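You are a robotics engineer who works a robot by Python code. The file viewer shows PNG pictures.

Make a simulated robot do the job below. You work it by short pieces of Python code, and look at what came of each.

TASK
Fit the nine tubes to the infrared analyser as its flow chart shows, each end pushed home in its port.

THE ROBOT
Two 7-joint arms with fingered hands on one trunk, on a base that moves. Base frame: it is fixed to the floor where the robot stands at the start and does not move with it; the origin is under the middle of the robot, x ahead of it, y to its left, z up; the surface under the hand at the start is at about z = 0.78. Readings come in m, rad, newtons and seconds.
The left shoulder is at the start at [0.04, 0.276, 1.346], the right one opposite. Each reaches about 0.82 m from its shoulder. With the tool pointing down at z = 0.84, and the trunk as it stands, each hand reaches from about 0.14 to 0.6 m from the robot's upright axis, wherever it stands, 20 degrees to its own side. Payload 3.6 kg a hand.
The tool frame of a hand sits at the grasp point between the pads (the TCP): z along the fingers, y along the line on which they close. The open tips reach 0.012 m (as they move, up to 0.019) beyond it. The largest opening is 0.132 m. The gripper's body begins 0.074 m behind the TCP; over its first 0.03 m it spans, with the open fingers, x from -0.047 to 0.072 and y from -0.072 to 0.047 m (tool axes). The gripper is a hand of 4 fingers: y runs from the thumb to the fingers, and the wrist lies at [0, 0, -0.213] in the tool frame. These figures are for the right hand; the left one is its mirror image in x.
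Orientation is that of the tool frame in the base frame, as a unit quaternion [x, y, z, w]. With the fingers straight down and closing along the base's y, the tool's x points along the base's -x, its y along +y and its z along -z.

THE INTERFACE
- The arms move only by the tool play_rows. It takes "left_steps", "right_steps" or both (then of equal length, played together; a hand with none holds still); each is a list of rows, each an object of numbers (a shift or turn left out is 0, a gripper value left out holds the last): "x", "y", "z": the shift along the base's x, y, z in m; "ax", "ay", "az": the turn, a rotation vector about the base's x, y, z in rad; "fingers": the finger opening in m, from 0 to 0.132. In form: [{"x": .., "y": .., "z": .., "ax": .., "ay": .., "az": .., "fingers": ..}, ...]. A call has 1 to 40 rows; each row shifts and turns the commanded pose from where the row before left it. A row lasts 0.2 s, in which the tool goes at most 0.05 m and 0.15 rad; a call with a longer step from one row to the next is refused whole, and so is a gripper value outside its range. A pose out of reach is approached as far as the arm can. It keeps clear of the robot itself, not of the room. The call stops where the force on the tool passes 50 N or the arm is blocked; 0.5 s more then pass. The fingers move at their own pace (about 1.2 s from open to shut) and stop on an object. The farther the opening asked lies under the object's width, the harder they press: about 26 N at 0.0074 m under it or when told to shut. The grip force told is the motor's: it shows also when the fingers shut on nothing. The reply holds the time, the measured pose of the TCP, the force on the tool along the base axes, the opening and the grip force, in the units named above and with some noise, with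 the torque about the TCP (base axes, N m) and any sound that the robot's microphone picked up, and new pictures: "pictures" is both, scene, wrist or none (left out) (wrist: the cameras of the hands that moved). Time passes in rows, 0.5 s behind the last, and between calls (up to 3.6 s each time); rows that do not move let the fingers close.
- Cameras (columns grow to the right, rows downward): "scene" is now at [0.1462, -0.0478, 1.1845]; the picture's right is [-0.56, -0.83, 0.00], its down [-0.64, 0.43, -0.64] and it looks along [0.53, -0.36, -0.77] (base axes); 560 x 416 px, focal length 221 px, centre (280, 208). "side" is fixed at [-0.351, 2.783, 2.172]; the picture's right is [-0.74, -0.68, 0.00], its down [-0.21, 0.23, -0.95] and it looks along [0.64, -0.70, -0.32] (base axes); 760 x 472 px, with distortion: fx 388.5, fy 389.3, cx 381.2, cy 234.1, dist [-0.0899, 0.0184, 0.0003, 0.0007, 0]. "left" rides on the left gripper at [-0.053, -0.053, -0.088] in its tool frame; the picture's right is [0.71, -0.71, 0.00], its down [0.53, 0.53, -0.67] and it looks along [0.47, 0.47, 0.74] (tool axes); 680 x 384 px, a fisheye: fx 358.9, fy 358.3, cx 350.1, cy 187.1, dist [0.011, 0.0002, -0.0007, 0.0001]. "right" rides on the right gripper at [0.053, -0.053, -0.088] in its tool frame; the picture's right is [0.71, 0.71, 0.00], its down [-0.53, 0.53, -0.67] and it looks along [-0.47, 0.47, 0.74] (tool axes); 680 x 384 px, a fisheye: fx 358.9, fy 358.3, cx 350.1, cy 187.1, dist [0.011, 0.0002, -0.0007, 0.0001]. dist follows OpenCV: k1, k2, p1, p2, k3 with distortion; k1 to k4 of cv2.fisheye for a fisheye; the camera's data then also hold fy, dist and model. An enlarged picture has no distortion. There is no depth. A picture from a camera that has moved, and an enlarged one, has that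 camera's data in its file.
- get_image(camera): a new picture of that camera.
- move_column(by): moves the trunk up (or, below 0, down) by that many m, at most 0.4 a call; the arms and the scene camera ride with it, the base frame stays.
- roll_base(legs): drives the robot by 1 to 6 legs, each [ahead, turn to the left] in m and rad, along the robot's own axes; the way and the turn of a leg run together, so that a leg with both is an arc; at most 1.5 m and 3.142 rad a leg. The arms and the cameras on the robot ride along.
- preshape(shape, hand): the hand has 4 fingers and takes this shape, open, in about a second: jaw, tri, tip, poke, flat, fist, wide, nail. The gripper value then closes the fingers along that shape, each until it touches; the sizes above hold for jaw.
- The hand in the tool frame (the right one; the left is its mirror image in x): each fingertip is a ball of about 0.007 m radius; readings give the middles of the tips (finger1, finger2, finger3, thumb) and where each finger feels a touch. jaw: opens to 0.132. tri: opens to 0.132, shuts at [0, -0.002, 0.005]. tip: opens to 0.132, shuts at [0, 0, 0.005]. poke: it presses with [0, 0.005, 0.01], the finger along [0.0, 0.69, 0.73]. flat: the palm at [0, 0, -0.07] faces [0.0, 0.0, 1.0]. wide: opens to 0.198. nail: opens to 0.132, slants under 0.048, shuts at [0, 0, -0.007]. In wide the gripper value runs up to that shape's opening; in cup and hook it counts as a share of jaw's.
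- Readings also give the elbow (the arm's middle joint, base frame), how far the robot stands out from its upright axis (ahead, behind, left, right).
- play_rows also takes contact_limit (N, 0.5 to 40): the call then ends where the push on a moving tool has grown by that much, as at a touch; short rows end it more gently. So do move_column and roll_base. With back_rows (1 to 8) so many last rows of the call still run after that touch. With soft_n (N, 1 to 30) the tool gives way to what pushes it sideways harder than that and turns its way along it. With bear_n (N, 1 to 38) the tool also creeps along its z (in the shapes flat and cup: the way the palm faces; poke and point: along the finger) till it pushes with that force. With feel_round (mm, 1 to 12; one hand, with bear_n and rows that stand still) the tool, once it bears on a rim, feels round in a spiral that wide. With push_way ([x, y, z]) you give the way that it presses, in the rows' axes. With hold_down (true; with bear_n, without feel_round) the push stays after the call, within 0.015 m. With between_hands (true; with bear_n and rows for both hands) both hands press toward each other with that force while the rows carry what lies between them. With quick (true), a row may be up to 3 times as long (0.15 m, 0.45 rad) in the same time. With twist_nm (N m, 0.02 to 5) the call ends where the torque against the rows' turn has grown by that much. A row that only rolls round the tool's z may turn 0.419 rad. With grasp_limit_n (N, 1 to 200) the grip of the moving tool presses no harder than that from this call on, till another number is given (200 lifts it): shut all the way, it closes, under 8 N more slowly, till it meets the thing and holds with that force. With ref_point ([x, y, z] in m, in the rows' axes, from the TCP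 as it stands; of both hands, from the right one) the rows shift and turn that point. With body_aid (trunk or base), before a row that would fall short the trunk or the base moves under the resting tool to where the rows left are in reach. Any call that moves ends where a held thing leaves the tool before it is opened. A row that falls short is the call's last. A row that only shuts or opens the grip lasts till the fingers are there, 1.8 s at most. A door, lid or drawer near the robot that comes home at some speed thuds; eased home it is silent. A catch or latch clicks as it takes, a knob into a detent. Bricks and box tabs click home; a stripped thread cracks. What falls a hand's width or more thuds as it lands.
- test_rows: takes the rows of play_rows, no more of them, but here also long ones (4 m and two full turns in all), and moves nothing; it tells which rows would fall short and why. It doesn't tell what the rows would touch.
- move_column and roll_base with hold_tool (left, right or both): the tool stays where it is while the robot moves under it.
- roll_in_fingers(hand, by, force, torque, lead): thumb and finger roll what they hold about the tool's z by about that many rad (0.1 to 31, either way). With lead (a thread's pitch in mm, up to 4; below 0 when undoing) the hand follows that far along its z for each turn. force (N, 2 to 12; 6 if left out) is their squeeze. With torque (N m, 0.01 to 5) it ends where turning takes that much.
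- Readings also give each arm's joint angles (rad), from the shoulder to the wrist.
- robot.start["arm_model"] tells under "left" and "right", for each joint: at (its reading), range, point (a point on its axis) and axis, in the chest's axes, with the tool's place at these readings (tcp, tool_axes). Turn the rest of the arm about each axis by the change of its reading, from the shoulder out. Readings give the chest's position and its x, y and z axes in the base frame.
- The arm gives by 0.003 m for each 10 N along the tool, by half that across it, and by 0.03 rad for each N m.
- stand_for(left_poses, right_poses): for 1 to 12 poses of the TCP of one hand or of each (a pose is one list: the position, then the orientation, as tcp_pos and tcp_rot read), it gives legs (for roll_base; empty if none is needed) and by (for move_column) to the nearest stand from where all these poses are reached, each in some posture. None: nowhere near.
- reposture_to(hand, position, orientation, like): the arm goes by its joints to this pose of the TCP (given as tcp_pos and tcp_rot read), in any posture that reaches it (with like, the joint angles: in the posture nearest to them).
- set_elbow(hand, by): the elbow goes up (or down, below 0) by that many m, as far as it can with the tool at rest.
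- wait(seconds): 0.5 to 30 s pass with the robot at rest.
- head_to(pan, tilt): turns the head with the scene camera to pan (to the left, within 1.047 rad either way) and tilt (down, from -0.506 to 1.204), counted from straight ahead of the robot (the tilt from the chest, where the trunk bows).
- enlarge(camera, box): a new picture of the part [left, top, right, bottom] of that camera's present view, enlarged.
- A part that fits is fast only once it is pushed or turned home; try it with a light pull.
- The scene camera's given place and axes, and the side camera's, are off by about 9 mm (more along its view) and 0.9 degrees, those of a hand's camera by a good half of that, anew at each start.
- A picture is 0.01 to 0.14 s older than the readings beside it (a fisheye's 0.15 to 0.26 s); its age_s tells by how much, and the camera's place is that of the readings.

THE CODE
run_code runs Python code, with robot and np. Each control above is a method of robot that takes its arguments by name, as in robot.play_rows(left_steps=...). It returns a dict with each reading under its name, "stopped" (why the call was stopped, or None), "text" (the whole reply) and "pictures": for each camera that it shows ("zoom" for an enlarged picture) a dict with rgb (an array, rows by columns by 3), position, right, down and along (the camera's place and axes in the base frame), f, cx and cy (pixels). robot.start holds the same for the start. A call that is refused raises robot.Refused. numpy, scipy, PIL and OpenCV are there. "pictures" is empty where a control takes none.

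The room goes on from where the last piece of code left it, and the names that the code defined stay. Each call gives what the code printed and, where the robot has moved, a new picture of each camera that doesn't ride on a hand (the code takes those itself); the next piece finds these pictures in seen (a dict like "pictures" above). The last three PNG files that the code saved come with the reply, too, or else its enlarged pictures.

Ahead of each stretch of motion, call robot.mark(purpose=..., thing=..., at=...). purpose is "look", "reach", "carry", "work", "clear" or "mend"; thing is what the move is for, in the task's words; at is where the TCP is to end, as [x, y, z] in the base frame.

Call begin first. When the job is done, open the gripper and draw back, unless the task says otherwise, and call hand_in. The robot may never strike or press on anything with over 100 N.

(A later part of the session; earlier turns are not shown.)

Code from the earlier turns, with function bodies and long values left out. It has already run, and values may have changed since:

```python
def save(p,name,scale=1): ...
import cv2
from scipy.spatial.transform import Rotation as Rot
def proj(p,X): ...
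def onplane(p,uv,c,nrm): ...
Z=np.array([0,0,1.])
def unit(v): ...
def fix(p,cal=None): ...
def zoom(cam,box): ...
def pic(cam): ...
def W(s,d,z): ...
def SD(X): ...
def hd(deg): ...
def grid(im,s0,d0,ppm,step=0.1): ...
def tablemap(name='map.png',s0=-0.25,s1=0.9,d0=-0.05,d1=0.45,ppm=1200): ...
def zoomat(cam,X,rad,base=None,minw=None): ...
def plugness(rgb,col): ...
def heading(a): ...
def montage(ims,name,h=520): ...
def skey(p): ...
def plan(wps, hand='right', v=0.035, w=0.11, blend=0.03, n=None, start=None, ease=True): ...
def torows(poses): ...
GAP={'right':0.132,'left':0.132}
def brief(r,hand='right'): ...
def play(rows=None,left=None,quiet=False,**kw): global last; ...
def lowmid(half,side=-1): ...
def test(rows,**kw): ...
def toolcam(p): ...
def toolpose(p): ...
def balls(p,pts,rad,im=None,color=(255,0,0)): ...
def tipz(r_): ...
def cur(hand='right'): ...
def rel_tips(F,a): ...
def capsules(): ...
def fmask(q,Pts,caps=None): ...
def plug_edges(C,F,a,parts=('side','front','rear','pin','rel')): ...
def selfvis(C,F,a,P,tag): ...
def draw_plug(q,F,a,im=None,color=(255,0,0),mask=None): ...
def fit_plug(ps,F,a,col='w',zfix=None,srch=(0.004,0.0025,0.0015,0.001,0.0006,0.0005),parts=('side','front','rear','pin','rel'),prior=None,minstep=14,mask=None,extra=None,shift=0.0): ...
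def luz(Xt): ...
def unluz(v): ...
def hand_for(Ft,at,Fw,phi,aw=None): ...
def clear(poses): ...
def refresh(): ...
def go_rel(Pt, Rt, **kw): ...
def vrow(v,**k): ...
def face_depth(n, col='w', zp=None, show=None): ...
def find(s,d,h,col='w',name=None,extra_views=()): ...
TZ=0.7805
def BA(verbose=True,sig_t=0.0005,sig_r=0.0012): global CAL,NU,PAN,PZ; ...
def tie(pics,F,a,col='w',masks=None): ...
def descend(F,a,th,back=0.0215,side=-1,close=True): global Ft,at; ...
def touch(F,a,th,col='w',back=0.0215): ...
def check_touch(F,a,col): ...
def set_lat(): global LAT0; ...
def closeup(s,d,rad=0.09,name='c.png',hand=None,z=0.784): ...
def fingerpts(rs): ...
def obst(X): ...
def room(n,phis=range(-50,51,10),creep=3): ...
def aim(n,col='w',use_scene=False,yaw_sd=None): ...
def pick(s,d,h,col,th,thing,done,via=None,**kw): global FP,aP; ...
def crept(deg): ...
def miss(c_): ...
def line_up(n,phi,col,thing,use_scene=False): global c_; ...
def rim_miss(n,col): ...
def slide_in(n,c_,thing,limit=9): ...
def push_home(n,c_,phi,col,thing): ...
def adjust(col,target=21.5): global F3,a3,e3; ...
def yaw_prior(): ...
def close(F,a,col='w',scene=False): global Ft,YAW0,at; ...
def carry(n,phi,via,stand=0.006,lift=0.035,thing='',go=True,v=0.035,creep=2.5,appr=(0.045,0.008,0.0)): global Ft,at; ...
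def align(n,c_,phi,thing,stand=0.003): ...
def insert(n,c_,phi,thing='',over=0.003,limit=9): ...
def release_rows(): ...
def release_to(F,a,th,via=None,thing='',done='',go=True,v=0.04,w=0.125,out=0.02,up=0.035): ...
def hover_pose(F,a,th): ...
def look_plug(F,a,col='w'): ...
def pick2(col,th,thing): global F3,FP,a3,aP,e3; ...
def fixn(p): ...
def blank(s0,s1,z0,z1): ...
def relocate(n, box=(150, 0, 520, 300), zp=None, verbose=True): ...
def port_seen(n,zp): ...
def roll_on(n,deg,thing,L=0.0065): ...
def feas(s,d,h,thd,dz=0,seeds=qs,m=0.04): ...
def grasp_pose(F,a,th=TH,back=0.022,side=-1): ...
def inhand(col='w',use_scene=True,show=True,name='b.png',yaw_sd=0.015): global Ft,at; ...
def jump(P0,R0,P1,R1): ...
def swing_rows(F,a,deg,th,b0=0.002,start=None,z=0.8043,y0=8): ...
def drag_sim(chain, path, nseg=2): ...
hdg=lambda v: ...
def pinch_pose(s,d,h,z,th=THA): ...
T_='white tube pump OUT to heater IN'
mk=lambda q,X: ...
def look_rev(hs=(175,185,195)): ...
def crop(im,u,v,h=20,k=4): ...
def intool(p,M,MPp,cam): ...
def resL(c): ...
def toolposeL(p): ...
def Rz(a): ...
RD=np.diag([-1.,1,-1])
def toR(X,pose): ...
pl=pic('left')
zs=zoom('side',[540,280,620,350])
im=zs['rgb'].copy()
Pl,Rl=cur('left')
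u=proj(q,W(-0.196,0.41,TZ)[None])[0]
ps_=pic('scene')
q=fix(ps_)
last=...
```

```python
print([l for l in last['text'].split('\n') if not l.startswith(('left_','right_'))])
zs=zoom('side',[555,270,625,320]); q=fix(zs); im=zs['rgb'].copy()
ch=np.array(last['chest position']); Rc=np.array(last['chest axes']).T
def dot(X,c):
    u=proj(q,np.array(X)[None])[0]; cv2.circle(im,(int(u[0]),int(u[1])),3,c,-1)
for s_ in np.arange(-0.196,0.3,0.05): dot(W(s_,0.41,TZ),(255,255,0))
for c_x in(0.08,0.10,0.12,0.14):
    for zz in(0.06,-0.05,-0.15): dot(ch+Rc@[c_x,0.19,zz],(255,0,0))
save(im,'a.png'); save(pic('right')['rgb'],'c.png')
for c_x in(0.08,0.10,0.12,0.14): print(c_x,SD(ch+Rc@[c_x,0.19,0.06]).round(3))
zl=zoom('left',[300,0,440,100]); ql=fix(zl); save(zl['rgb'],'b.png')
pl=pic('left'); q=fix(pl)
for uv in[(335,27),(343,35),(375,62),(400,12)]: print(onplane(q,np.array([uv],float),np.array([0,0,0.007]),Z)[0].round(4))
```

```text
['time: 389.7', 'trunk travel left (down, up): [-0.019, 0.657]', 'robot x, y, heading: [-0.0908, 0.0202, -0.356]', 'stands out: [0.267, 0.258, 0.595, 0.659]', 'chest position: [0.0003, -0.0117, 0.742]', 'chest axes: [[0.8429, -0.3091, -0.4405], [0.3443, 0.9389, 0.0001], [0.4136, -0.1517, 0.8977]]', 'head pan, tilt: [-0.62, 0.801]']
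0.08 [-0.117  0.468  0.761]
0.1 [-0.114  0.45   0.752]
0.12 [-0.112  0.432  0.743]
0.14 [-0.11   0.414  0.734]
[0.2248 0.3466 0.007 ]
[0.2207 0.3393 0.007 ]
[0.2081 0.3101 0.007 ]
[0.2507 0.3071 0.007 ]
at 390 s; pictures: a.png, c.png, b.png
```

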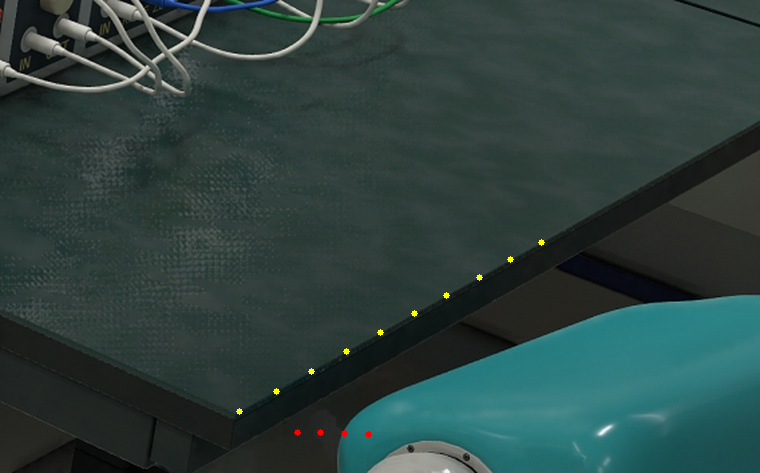

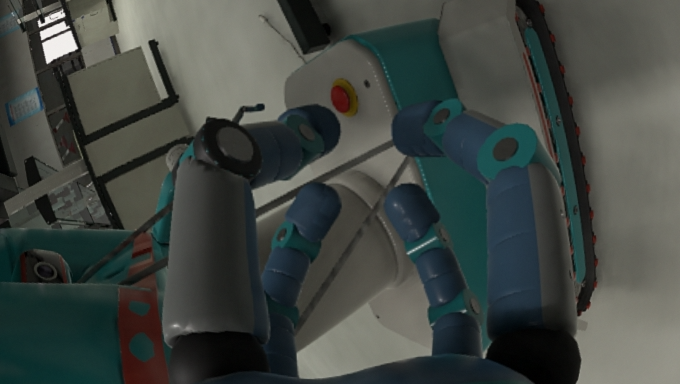

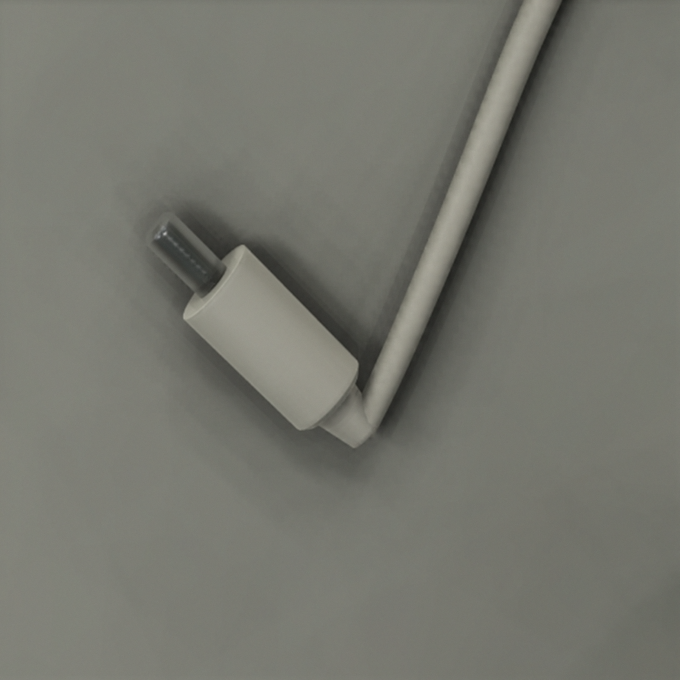

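```python
def floor_fit(F0,a0,box=None,zf=0.007):
    zl=zoom('left',box) if box else zoomat('left',F0-a0*0.012,0.03)
    F_,a_,inl=fit_plug([zl],F0,a0,col='w',prior=(0.01,0.2),minstep=6,extra=lambda F_,a_:[(F_[2]-zf)/0.001,a_[2]/0.02])
    print(F_.round(4),'axis %.1f'%np.degrees(np.arctan2(a_[1],a_[0])),inl); save(draw_plug(fix(zl),F_,a_),'b.png'); return F_,unit([a_[0],a_[1],0]),zl
Ff,af,zl=floor_fit(np.array([0.2207,0.3393,0.007]),unit([0.0126,0.029,0]),[300,0,440,100])
yawL=np.arctan2(af[1],af[0]); RLg=Rz(yawL)@RD; Xg=Ff-af*0.013
robot.mark(purpose='mend',thing=T_+' (fallen to the floor)',at=[float(Xg[0]),float(Xg[1]),0.006])
last=robot.preshape(shape='nail',hand='left'); GAP['left']=0.132; print(last['left_fingertips'])
psL=plan([(np.array([Xg[0],Xg[1],0.042]),RLg,0.026)],hand='left',v=0.03); rl=torows(psL)+[dict(x=0.0)]
t=robot.test_rows(left_steps=rl); print(len(rl),t['text'])
if t['text'].startswith('every'):
    r=play(left=rl); print(r['left_fingertips'],r['chest position'],r['left_tcp_pos']); save(pic('left')['rgb'],'a.png')
```

```text
[0.2218 0.3387 0.0073] axis 64.4 [(87, 94)]
[[-0.0927, 0.0003, -0.0071], [0.0, 0.0717, 0.0056], [0.0929, -0.0008, -0.0078], [0.0006, -0.0718, 0.006]]
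8 every row is in reach
left fingertips at the last pose, as now bent (base frame): [[0.256, 0.411, 0.049], [0.151, 0.358, 0.036], [0.176, 0.243, 0.049], [0.281, 0.296, 0.037]]
t 392.7 stop None sdz [-0.3182  0.4541  0.0428] F [0.5, 0.7, -0.1] T [0.04, 0.0, 0.01] gap 0.0413 grip 0.2 q [0.005, 0.642, -0.511, 1.405, -2.738, 0.717, 0.354]
["left joints allow a turn about the tool's z of: [4.189, -3.316]"]
[[-0.0949, -0.0001, -0.0085], [0.0001, 0.0206, -0.0068], [0.0926, -0.0003, -0.0061], [0.0002, -0.0278, -0.0061]] [0.0003, -0.0116, 0.742] [0.2152, 0.3266, 0.0428]
at 393 s; pictures: scene, side, b.png, a.png
```

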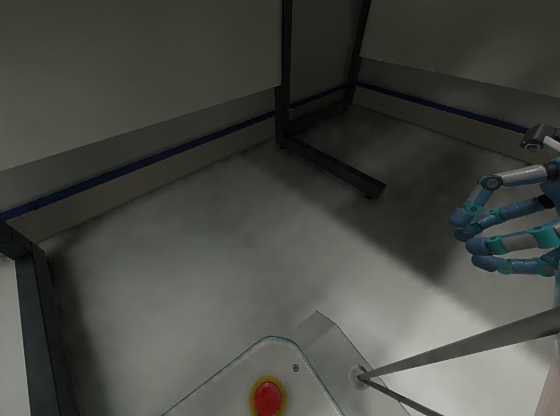

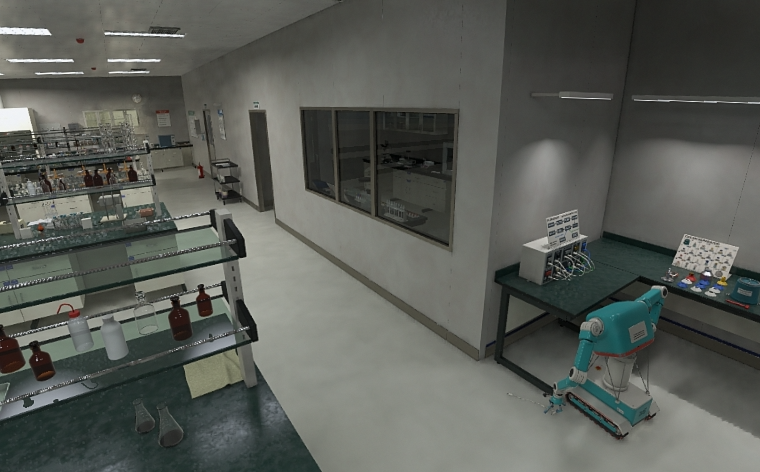

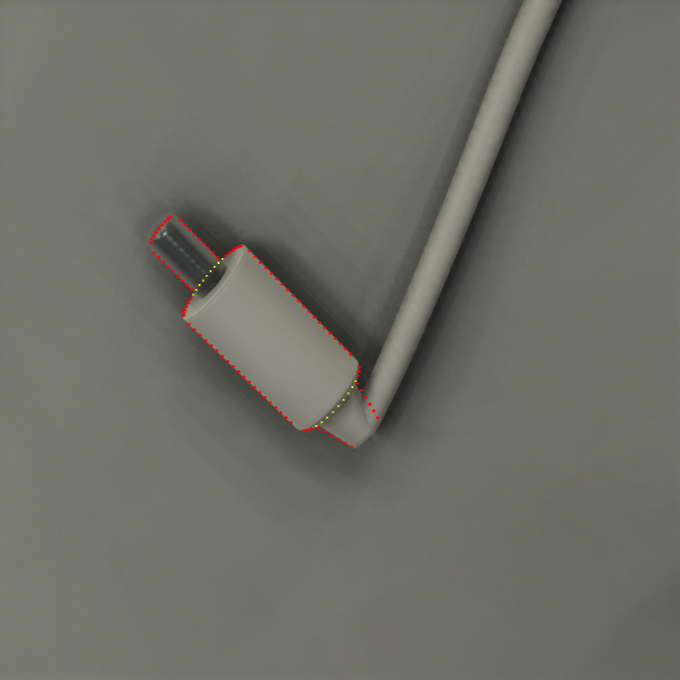

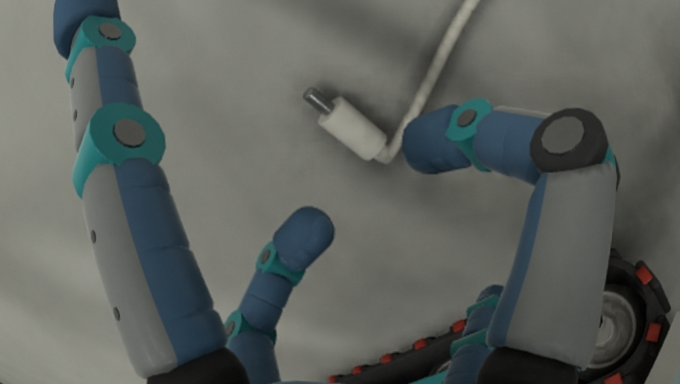

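```python
g=robot.get_image(camera='left'); print(g.keys()); print(g['text'])
if 'left_fingertips' not in g: last=robot.wait(seconds=0.5); print(last['left_fingertips'],last['left_finger_gap'])
Ff2,af2,zl=floor_fit(Ff,af); Pl,Rl=toolposeL(zl); print(Pl,(Rl.T@(Ff2-af2*0.013-Pl)).round(4)); save(zoom('left',[250,60,490,290])['rgb'],'a.png')
```

```text
dict_keys(['stopped', 'text', 'taken', 'pictures'])
taken
[[-0.0939, 0.0, -0.0079], [-0.0003, 0.0186, -0.007], [0.092, -0.0003, -0.0049], [0.0004, -0.0199, -0.0069]] 0.0271
[0.2208 0.3401 0.0074] axis 63.8 [(74, 90)]
[0.2158 0.3282 0.041 ] [-0.0001  0.0007  0.0336]
at 393 s; pictures: scene, side, b.png, a.png
```

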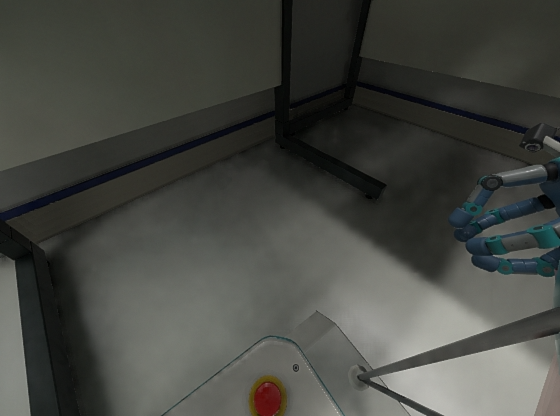

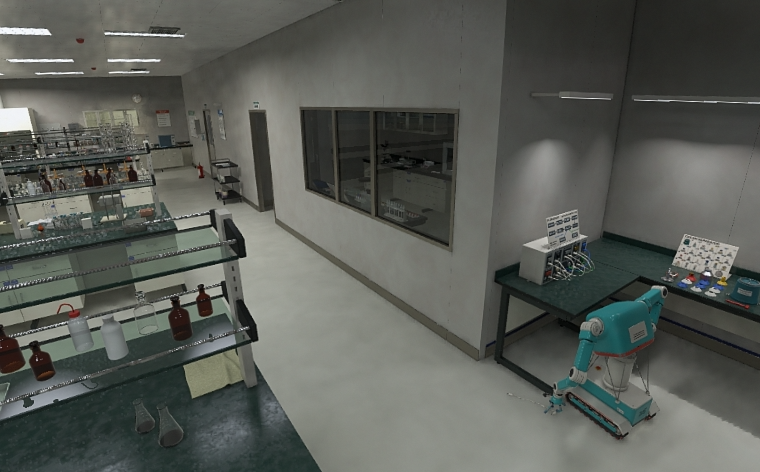

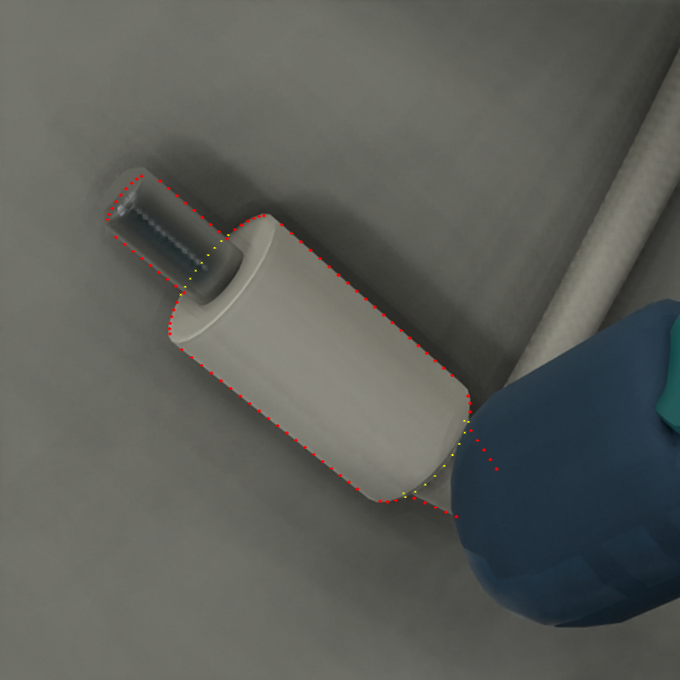

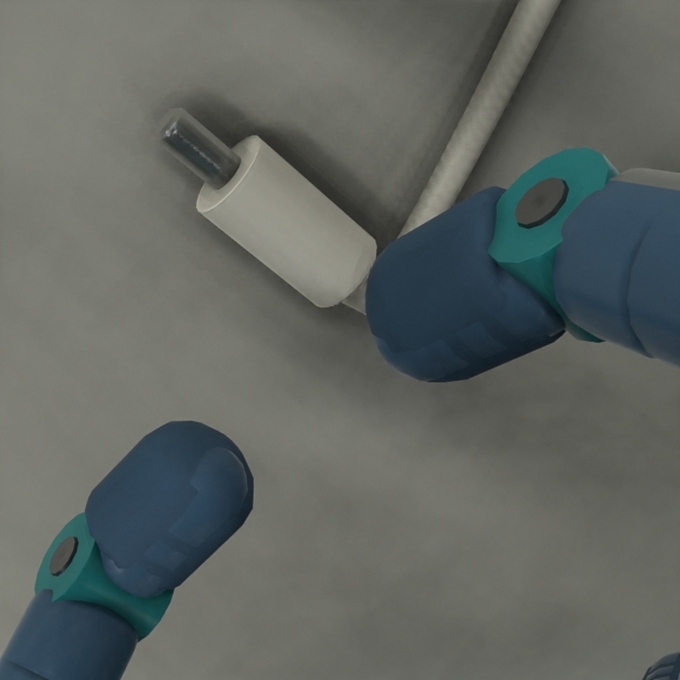

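```python
e=Ff2-af2*0.013-Pl; e[2]=0
tips=np.array(last['left_fingertips']); mid=Rl@((tips[1]+tips[3])/2); mid[2]=0; e=e-mid; print(e)
r=play(left=[vrow(e-Z*0.014),vrow(-Z*0.014),vrow(-Z*0.006)]+[vrow(-Z*0.003)]*4,contact_limit=3)
print(r['left_tcp_pos'],r['left_fingertips'],r.get('left_touch')); save(zoom('left',[250,90,490,290])['rgb'],'a.png')
```

```text
[-0.0013  0.0006  0.    ]
t 396.2 stop stopped in row 7 (left hand): the force on the tool changed by as much as was asked; the commanded pose now lies on the row's line, as far along as the tool got sdz [-0.3176  0.4547 -0.0009] F [0.6, -0.2, 3.3] T [-0.01, -0.05, -0.03] gap 0.0263 grip 0.2 q [0.105, 0.56, -0.552, 1.147, -2.702, 0.586, 0.288]
["left joints allow a turn about the tool's z of: [4.189, -3.491]", "stopped in row 7 (left hand): the force on the tool changed by as much as was asked; the commanded pose now lies on the row's line, as far along as the tool got"]
[0.2145, 0.3262, -0.0009] [[-0.0956, 0.0004, -0.0085], [0.0004, 0.0204, -0.0077], [0.0941, 0.0004, -0.0082], [0.0001, -0.0193, -0.0069]] [None, [0.0001, 0.0187, -0.0014], None, [-0.0001, -0.0195, -0.0009]]
at 396 s; pictures: scene, side, a.png
```

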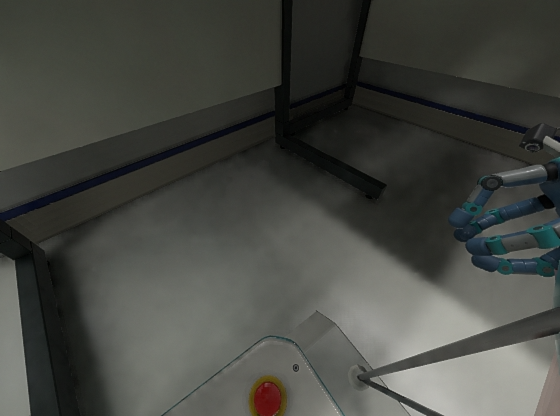

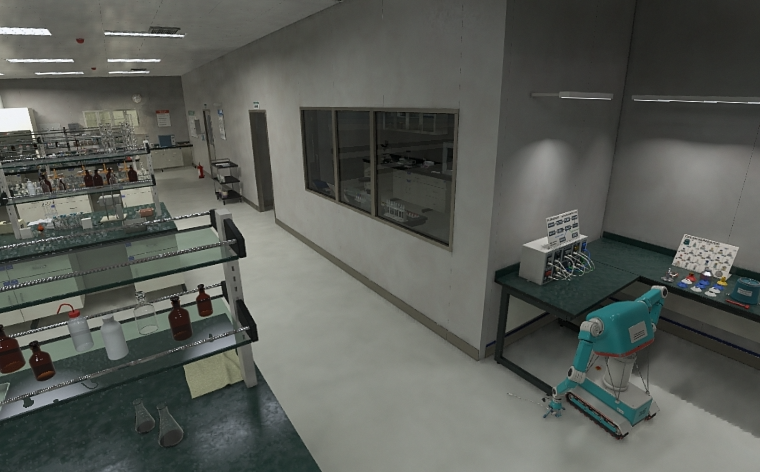

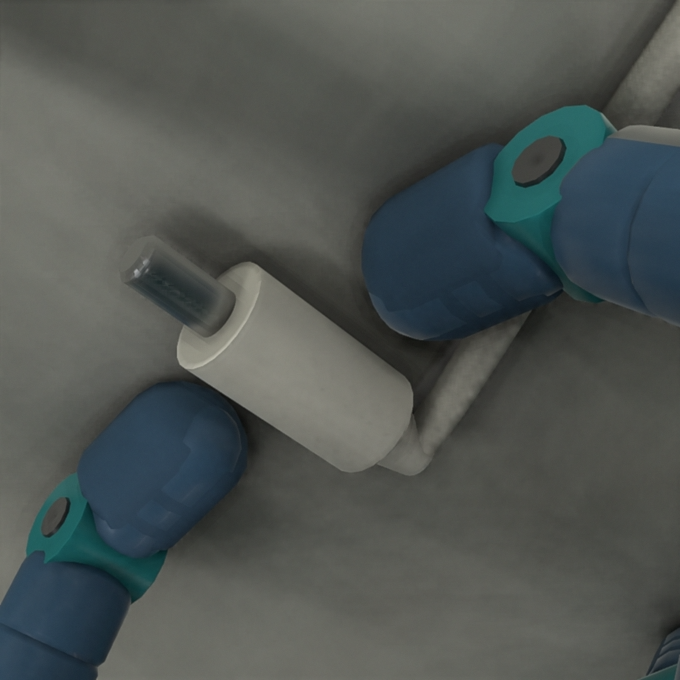

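```python
r=play(left=[dict(fingers=0.0)],grasp_limit_n=5,bear_n=3); print(r['left_tcp_pos'],r['left_fingertips'],r.get('left_touch'))
im1=zoom('left',[250,90,490,290])['rgb']
if r['left_finger_gap']>0.008:
    r=play(left=[vrow(Z*0.006),vrow(Z*0.008),vrow(Z*0.008)],grasp_limit_n=10); print(r['left_tcp_pos'],r['left_fingertips'],r.get('left_touch'))
montage([im1,zoom('left',[250,90,490,290])['rgb']],'a.png',650)
```

```text
t 396.9 stop None sdz [-0.319   0.4557 -0.0012] F [-0.1, 0.1, 2.4] T [-0.02, 0.0, 0.01] gap 0.0129 grip 0.1 q [0.103, 0.56, -0.55, 1.15, -2.705, 0.586, 0.29]
["left joints allow a turn about the tool's z of: [4.189, -3.491]"]
[0.2138, 0.3278, -0.0012] [[-0.0944, 0.0001, -0.008], [0.0007, 0.0137, -0.0075], [0.0945, 0.0001, -0.007], [-0.0005, -0.0133, -0.0066]] [None, [-0.0009, 0.0109, -0.002], None, [0.0001, -0.0112, -0.0036]]
t 398.1 stop None sdz [-0.3173  0.4555  0.0217] F [0.1, -0.2, 0.8] T [0.02, -0.02, 0.01] gap 0.0096 grip 10.0 q [0.047, 0.6, -0.525, 1.286, -2.731, 0.658, 0.325]
["left joints allow a turn about the tool's z of: [4.189, -3.316]"]
[0.2136, 0.3261, 0.0217] [[-0.0811, -0.0001, 0.0021], [-0.0004, 0.0108, -0.0058], [0.0836, -0.0001, -0.0002], [-0.0005, -0.0114, -0.0063]] [None, [0.0004, 0.0068, -0.0065], None, [-0.0002, -0.0069, -0.008]]
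at 399 s; pictures: scene, side, a.png
```

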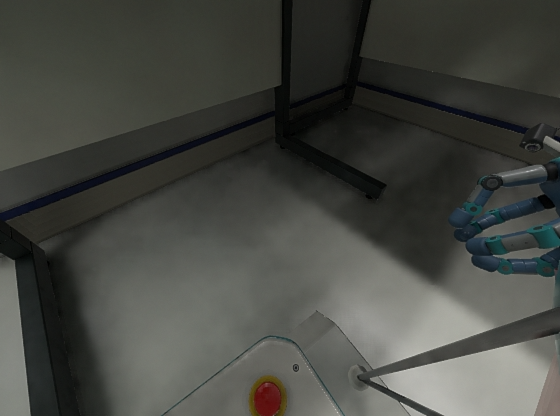

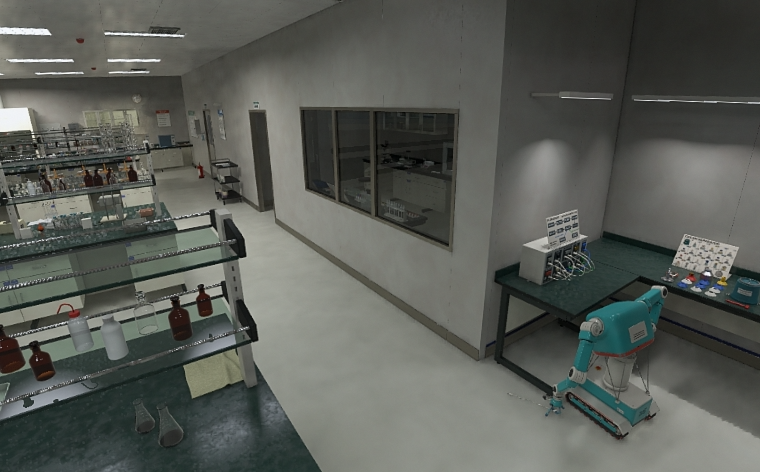

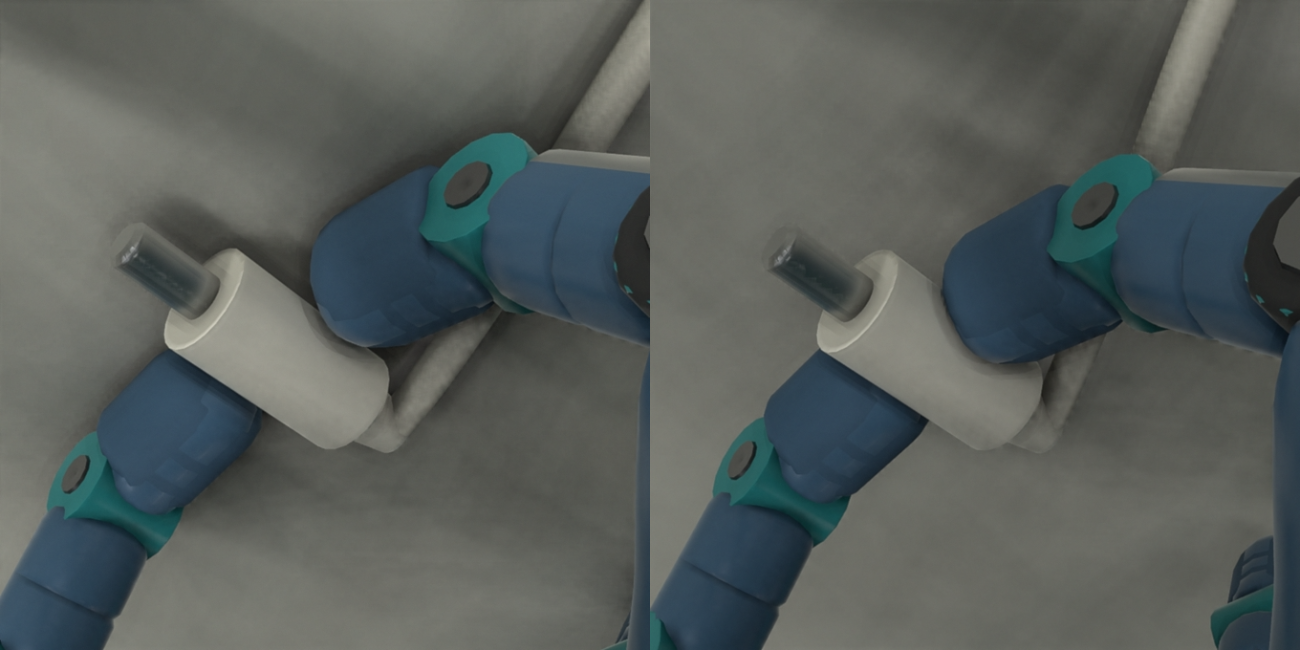

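```python
robot.mark(purpose='mend',thing=T_+' (back up to the table)',at=[0.235,0.335,0.75])
Pl,Rl=cur('left'); psL=plan([(np.array([0.235,0.335,0.19]),Rl,None)],hand='left',v=0.028); rl=torows(psL)
print(robot.test_rows(left_steps=rl)['text'].split('\n')[0])
r=play(left=rl); print(r['left_fingertips'],r.get('left_touch')); ims=[zoom('left',[250,90,490,290])['rgb']]
if not r['stopped'] and r['left_finger_gap']>0.007:
    last=robot.move_column(by=0.4); brief(last,'left'); print(last['chest position'],last['left_fingertips'],last.get('left_touch')); ims.append(zoom('left',[250,90,490,290])['rgb'])
montage(ims,'b.png',600); save(zoom('side',[480,260,680,450])['rgb'],'a.png')
```

```text
every row is in reach
t 400.7 stop None sdz [-0.3329  0.4362  0.1902] F [0.0, 0.6, -0.1] T [-0.05, 0.01, 0.02] gap 0.0096 grip 9.8 q [-0.237, 0.909, -0.314, 2.028, -2.642, 1.028, 0.464]
["left joints allow a turn about the tool's z of: [4.363, -3.491]"]
[[-0.0754, -0.0001, 0.0039], [-0.0004, 0.0108, -0.0058], [0.0836, -0.0001, -0.0002], [-0.0005, -0.0114, -0.0063]] [None, [0.0006, 0.0072, -0.0069], None, [-0.0006, -0.0064, -0.0071]]
t 406.2 stop None sdz [-0.3331  0.4366  0.589 ] F [-0.8, 0.4, -0.7] T [0.01, -0.02, 0.02] gap 0.0096 grip 9.8 q [-0.298, 0.883, -0.459, 1.883, -2.527, 1.161, 0.391]
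[-0.0798, 0.0168, 1.1397] [[-0.0754, -0.0001, 0.0039], [-0.0004, 0.0108, -0.0058], [0.0836, -0.0001, -0.0002], [-0.0005, -0.0114, -0.0063]] [None, [-0.0001, 0.0067, -0.0066], None, [-0.0001, -0.0071, -0.0073]]
at 408 s; pictures: scene, side, b.png, a.png
```

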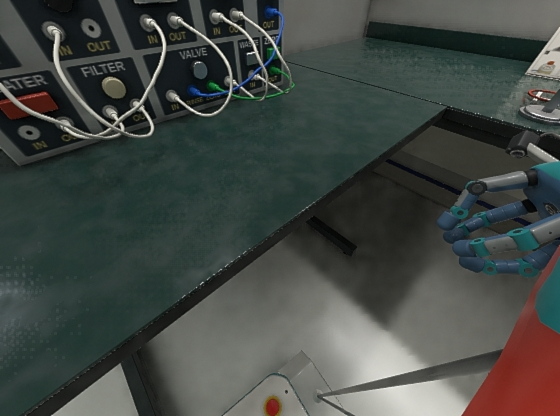

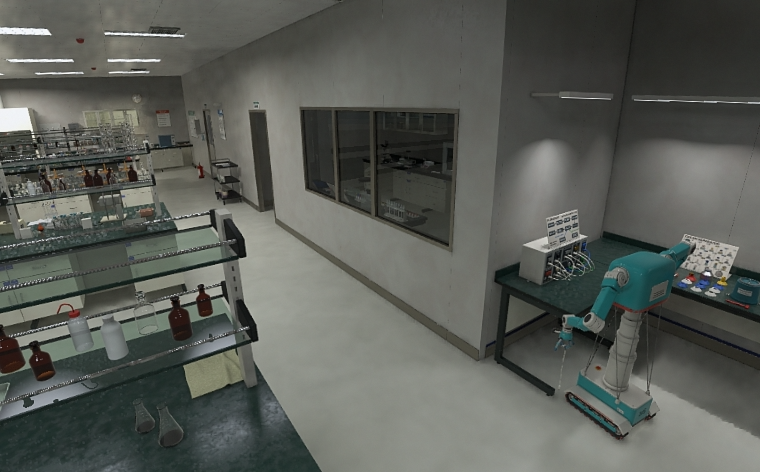

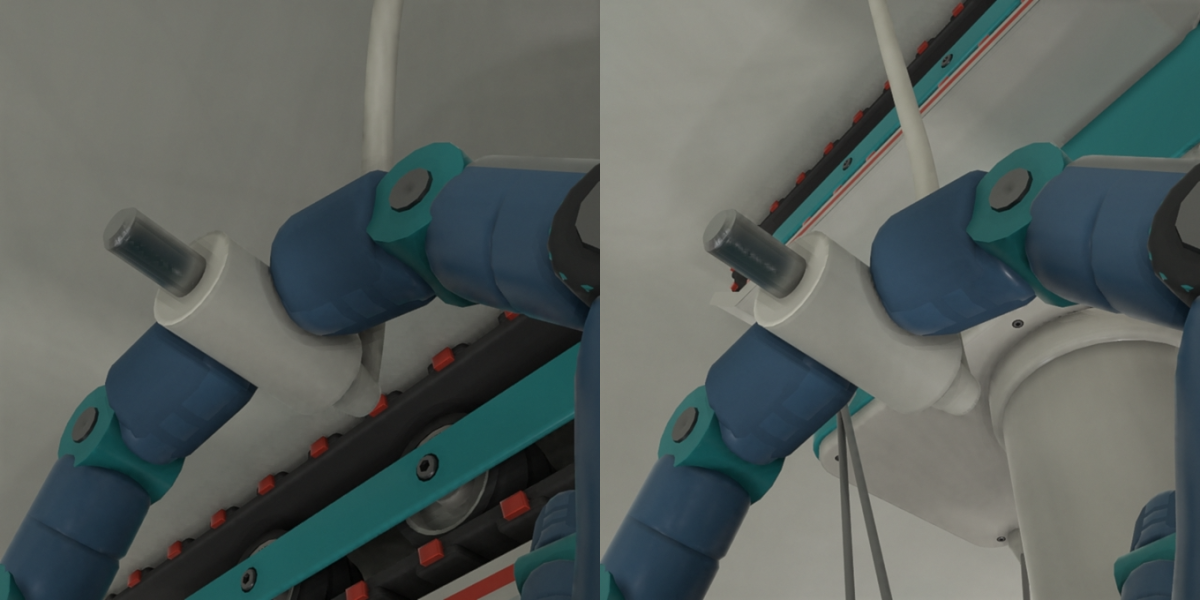

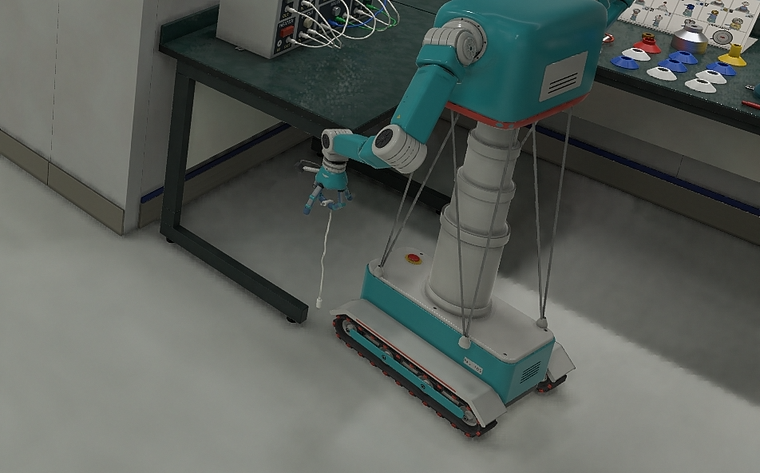

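```python
last=robot.move_column(by=0.135); brief(last,'left'); print(last['chest position'],last['left_elbow'],last.get('left_touch'))
Pl,Rl=cur('left'); zs=zoomat('side',Pl-Z*0.2,0.27); q=fix(zs); im=zs['rgb'].copy()
for dz in(0,0.35,0.40):
    u=proj(q,(Pl-Z*dz-af*0.02)[None])[0]; cv2.circle(im,(int(u[0]),int(u[1])),2,(255,0,0),-1)
save(im,'a.png')
RLl=Rz(np.radians(-16))@Rl; print('plug heading on the table',heading(Rz(np.radians(-16))@af))
land=W(0.25,0.315,1.215)
w1=[(np.array([0.27,0.37,1.0]),Rl,None),(np.array([0.34,0.27,1.235]),Rz(np.radians(-6))@Rl,None),(np.array([0.33,0.0,1.235]),RLl,None),(land,RLl,None)]
psL=plan(w1,hand='left',v=0.036,blend=0.12); rl=torows(psL); print(len(rl),robot.test_rows(left_steps=rl)['text'])
print(np.array([SD(p[0]) for p in psL]).round(3))
```

```text
t 411.8 stop None sdz [-0.3323  0.4366  0.7246] F [-0.4, 0.5, 0.2] T [-0.02, 0.01, -0.01] gap 0.0096 grip 10.0 q [-0.279, 0.918, -0.517, 1.873, -2.506, 1.141, 0.428]
[-0.086, 0.0182, 1.2747] [0.0589, 0.5185, 1.0756] [None, [-0.0006, 0.0067, -0.0069], None, [-0.0006, -0.0078, -0.006]]
plug heading on the table 61.05233435777723
32 left hand would fall short: row 31, 32 (row 31: the arm would meet the robot's body; short by 0.018 m and 0.0 rad; no clear posture reaches the last pose from here; it does with the base 0.1 m ahead and 0.0 to the left and the trunk moved by -0.15; it does with the tool turned by [-0.175, -0.192, 0.0] rad about the base axes; with body_aid the robot looks for a place from which the rows are in reach)
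left fingertips at the last pose, as now bent (base frame): [[0.278, -0.202, 1.211], [0.219, -0.251, 1.222], [0.172, -0.321, 1.214], [0.236, -0.266, 1.221]]
[[-0.332  0.437  0.725]
 [-0.335  0.435  0.744]
 [-0.34   0.431  0.779]
 [-0.345  0.428  0.814]
 [-0.35   0.425  0.849]
 [-0.356  0.421  0.884]
 [-0.359  0.417  0.919]
 [-0.361  0.412  0.953]
 [-0.36   0.405  0.987]
 [-0.356  0.397  1.02 ]
 [-0.35   0.388  1.053]
 [-0.342  0.377  1.085]
 [-0.332  0.365  1.117]
 [-0.32   0.353  1.148]
 [-0.305  0.342  1.174]
 [-0.286  0.332  1.195]
 [-0.264  0.322  1.212]
 [-0.238  0.314  1.225]
 [-0.209  0.306  1.232]
 [-0.176  0.299  1.235]
 [-0.141  0.292  1.235]
 [-0.106  0.287  1.235]
 [-0.071  0.283  1.234]
 [-0.036  0.281  1.233]
 [-0.001  0.281  1.232]
 [ 0.034  0.283  1.23 ]
 [ 0.069  0.286  1.228]
 [ 0.104  0.292  1.226]
 [ 0.14   0.297  1.223]
 [ 0.175  0.303  1.22 ]
 [ 0.21   0.308  1.218]
 [ 0.238  0.313  1.216]
 [ 0.25   0.315  1.215]]
at 412 s; pictures: scene, side, a.png
```

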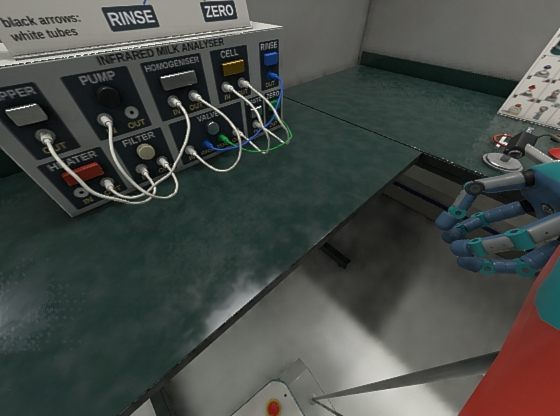

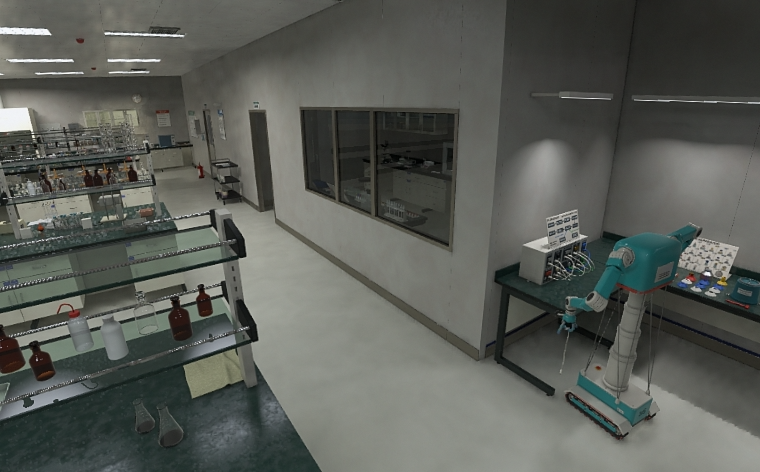

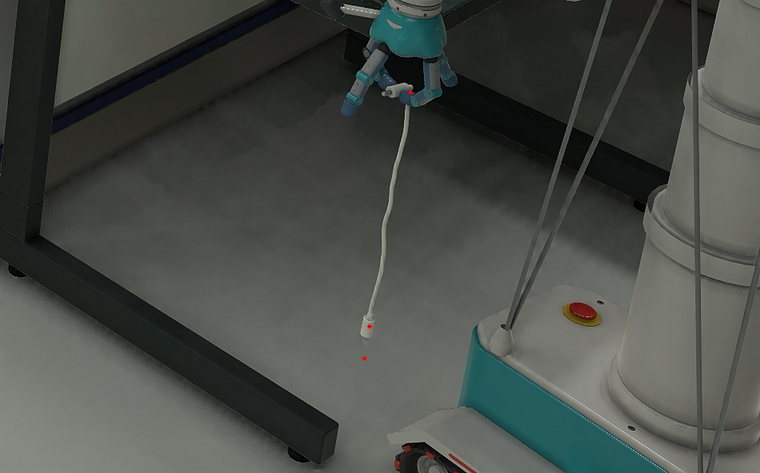

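```python
def tilt(R,k): return Rot.from_rotvec(np.array([-0.175,-0.192,0])*k).as_matrix()@R
fL=hd(61); Lp=W(0.275,0.32,TZ)
def lay(x,h,k): return (Lp+fL*(x+0.02)+Z*h,tilt(RLl,k),None)
w1=[(np.array([0.27,0.37,0.98]),Rl,None),(np.array([0.34,0.27,1.205]),Rz(np.radians(-6))@Rl,None),(np.array([0.32,0.0,1.205]),tilt(RLl,0.5),None),lay(0,0.405,1.3)]
psL=plan(w1,hand='left',v=0.036,blend=0.12); rl=torows(psL)
w2=[lay(0.006,0.375,1.3),lay(0.06,0.34,1.1),lay(0.16,0.265,0.7),lay(0.28,0.155,0.3),lay(0.36,0.065,0),lay(0.405,0.012,0)]
ps2=plan(w2,hand='left',start=psL[-1][:2],v=0.07,blend=0.04,w=0.2)
print(len(rl),len(ps2),robot.test_rows(left_steps=(rl+torows(ps2))[:40])['text'])
print(np.array([SD(p[0]) for p in psL[12:22]]).round(3)); print(SD(ps2[-1][0]))
```

```text
31 11 every row is in reach
left fingertips at the last pose, as now bent (base frame): [[0.54, 0.082, 0.805], [0.481, 0.032, 0.816], [0.434, -0.038, 0.809], [0.498, 0.017, 0.816]]
[[-0.322  0.355  1.116]
 [-0.307  0.344  1.143]
 [-0.288  0.334  1.165]
 [-0.265  0.324  1.182]
 [-0.239  0.316  1.194]
 [-0.209  0.309  1.202]
 [-0.176  0.303  1.205]
 [-0.14   0.298  1.205]
 [-0.105  0.293  1.205]
 [-0.069  0.29   1.204]]
[-0.0967  0.114   0.7925]
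at 412 s; pictures: scene, side
```

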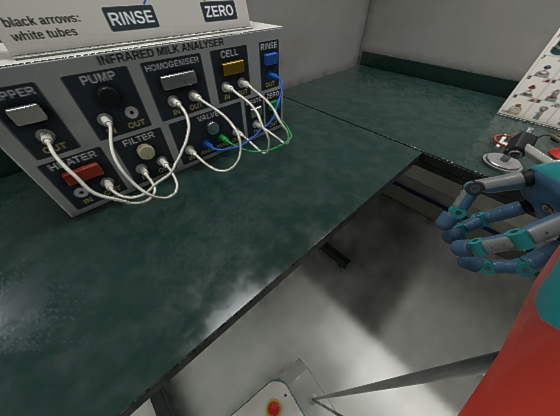

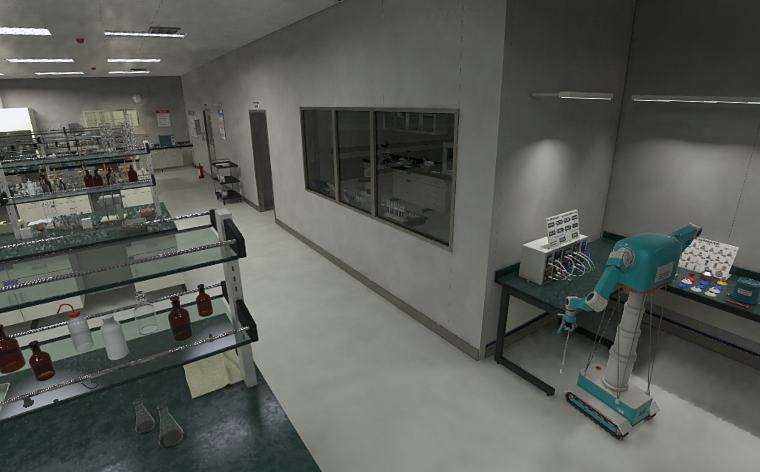

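```python
dense=plan(w1,hand='left',n=400,ease=False,blend=0.12)
wt=np.r_[0.4,0.8,np.ones(24),np.linspace(1,0,8)[1:-1]]; idx=np.round(np.cumsum(wt)/wt.sum()*400).astype(int)
psL=[dense[0]]+[dense[i] for i in idx]; rl=torows(psL); print(len(rl),max(np.linalg.norm([x['x'],x['y'],x['z']]) for x in rl))
t=robot.test_rows(left_steps=rl)['text']; print(t.split('\n')[0])
if t.startswith('every'):
    robot.mark(purpose='mend',thing=T_+' (back up to the table)',at=psL[-1][0].tolist())
    r=play(left=rl); print(r.get('left_touch'))
    save(zoom('left',[250,90,490,290])['rgb'],'b.png'); save(zoom('side',[530,200,680,310])['rgb'],'a.png')
```

```text
32 0.039948633913744695
every row is in reach
t 419.1 stop None sdz [0.2582 0.3082 1.1861] F [-0.2, 0.1, -0.9] T [-0.03, -0.01, 0.03] gap 0.0097 grip 9.6 q [1.834, 0.068, -1.161, 1.33, -1.737, 1.557, 1.258]
["left joints allow a turn about the tool's z of: [4.189, -1.745]"]
[None, [0.0005, 0.0053, -0.0062], None, [-0.0002, -0.0072, -0.0076]]
at 421 s; pictures: scene, side, b.png, a.png
```

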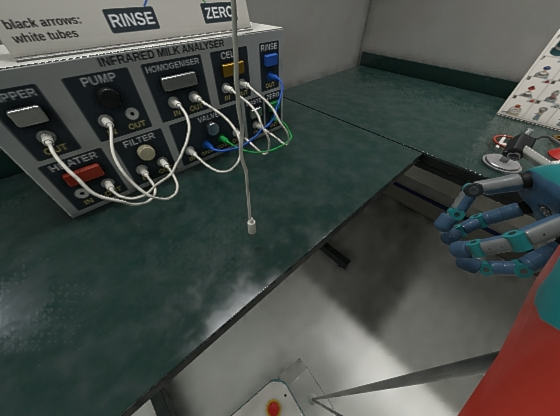

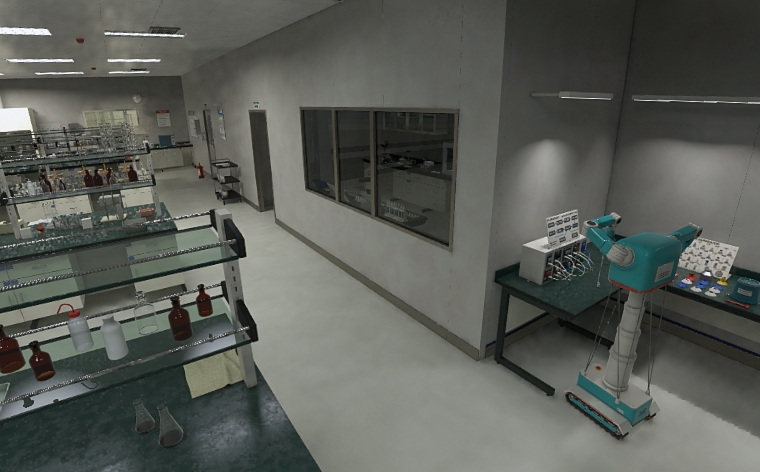

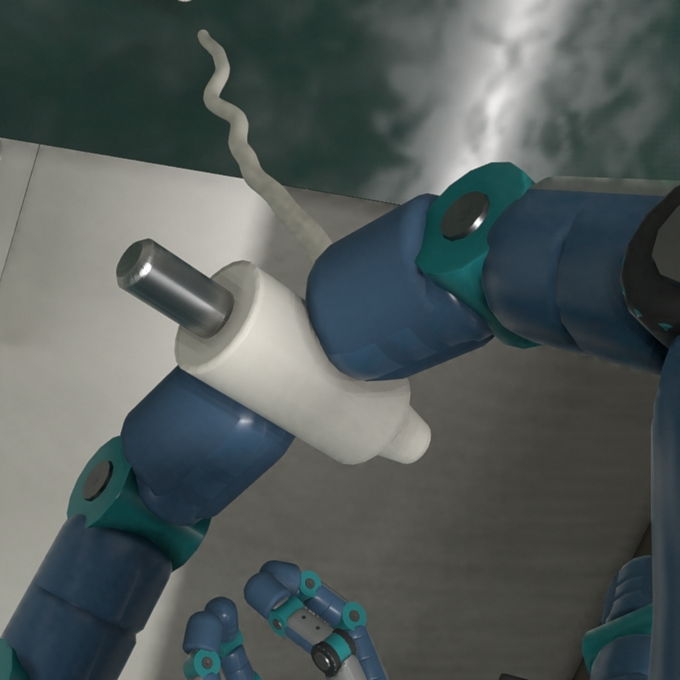

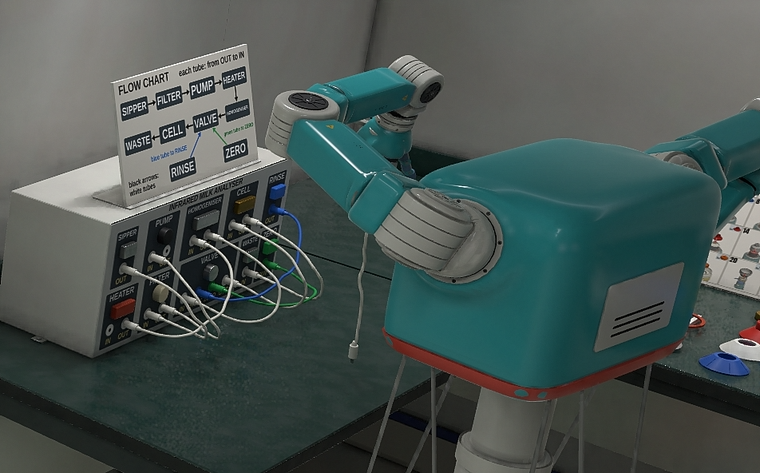

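```python
w2=[lay(0.008,0.375,1.3),lay(0.06,0.34,1.1),lay(0.16,0.265,0.7),lay(0.28,0.155,0.3),lay(0.345,0.08,0)]
ps2=plan(w2,hand='left',v=0.028,blend=0.04); rl=torows(ps2); t=robot.test_rows(left_steps=rl)['text']; print(len(rl),t.split('\n')[0])
if t.startswith('every'):
    robot.mark(purpose='mend',thing=T_+' (lay it on the table)',at=lay(0.405,0.0,0)[0].tolist())
    r=play(left=rl); print(r.get('left_touch'),r['left_fingertips']); tablemap(); save(zoom('left',[250,90,490,290])['rgb'],'b.png')
```

```text
19 every row is in reach
t 429.7 stop None sdz [-0.0453  0.1432  0.8598] F [0.4, 0.2, -0.6] T [-0.02, -0.02, 0.01] gap 0.0097 grip 9.9 q [1.161, 0.503, -1.442, 1.121, -1.763, 1.196, 0.49]
["left joints allow a turn about the tool's z of: [3.491, -2.618]"]
[None, [0.0005, 0.0059, -0.0076], None, [0.0003, -0.0063, -0.0075]] [[-0.0754, -0.0001, 0.0039], [-0.0002, 0.0095, -0.0073], [0.0836, -0.0001, -0.0002], [-0.0005, -0.0114, -0.0063]]
at 430 s; pictures: scene, side, map.png, b.png
```

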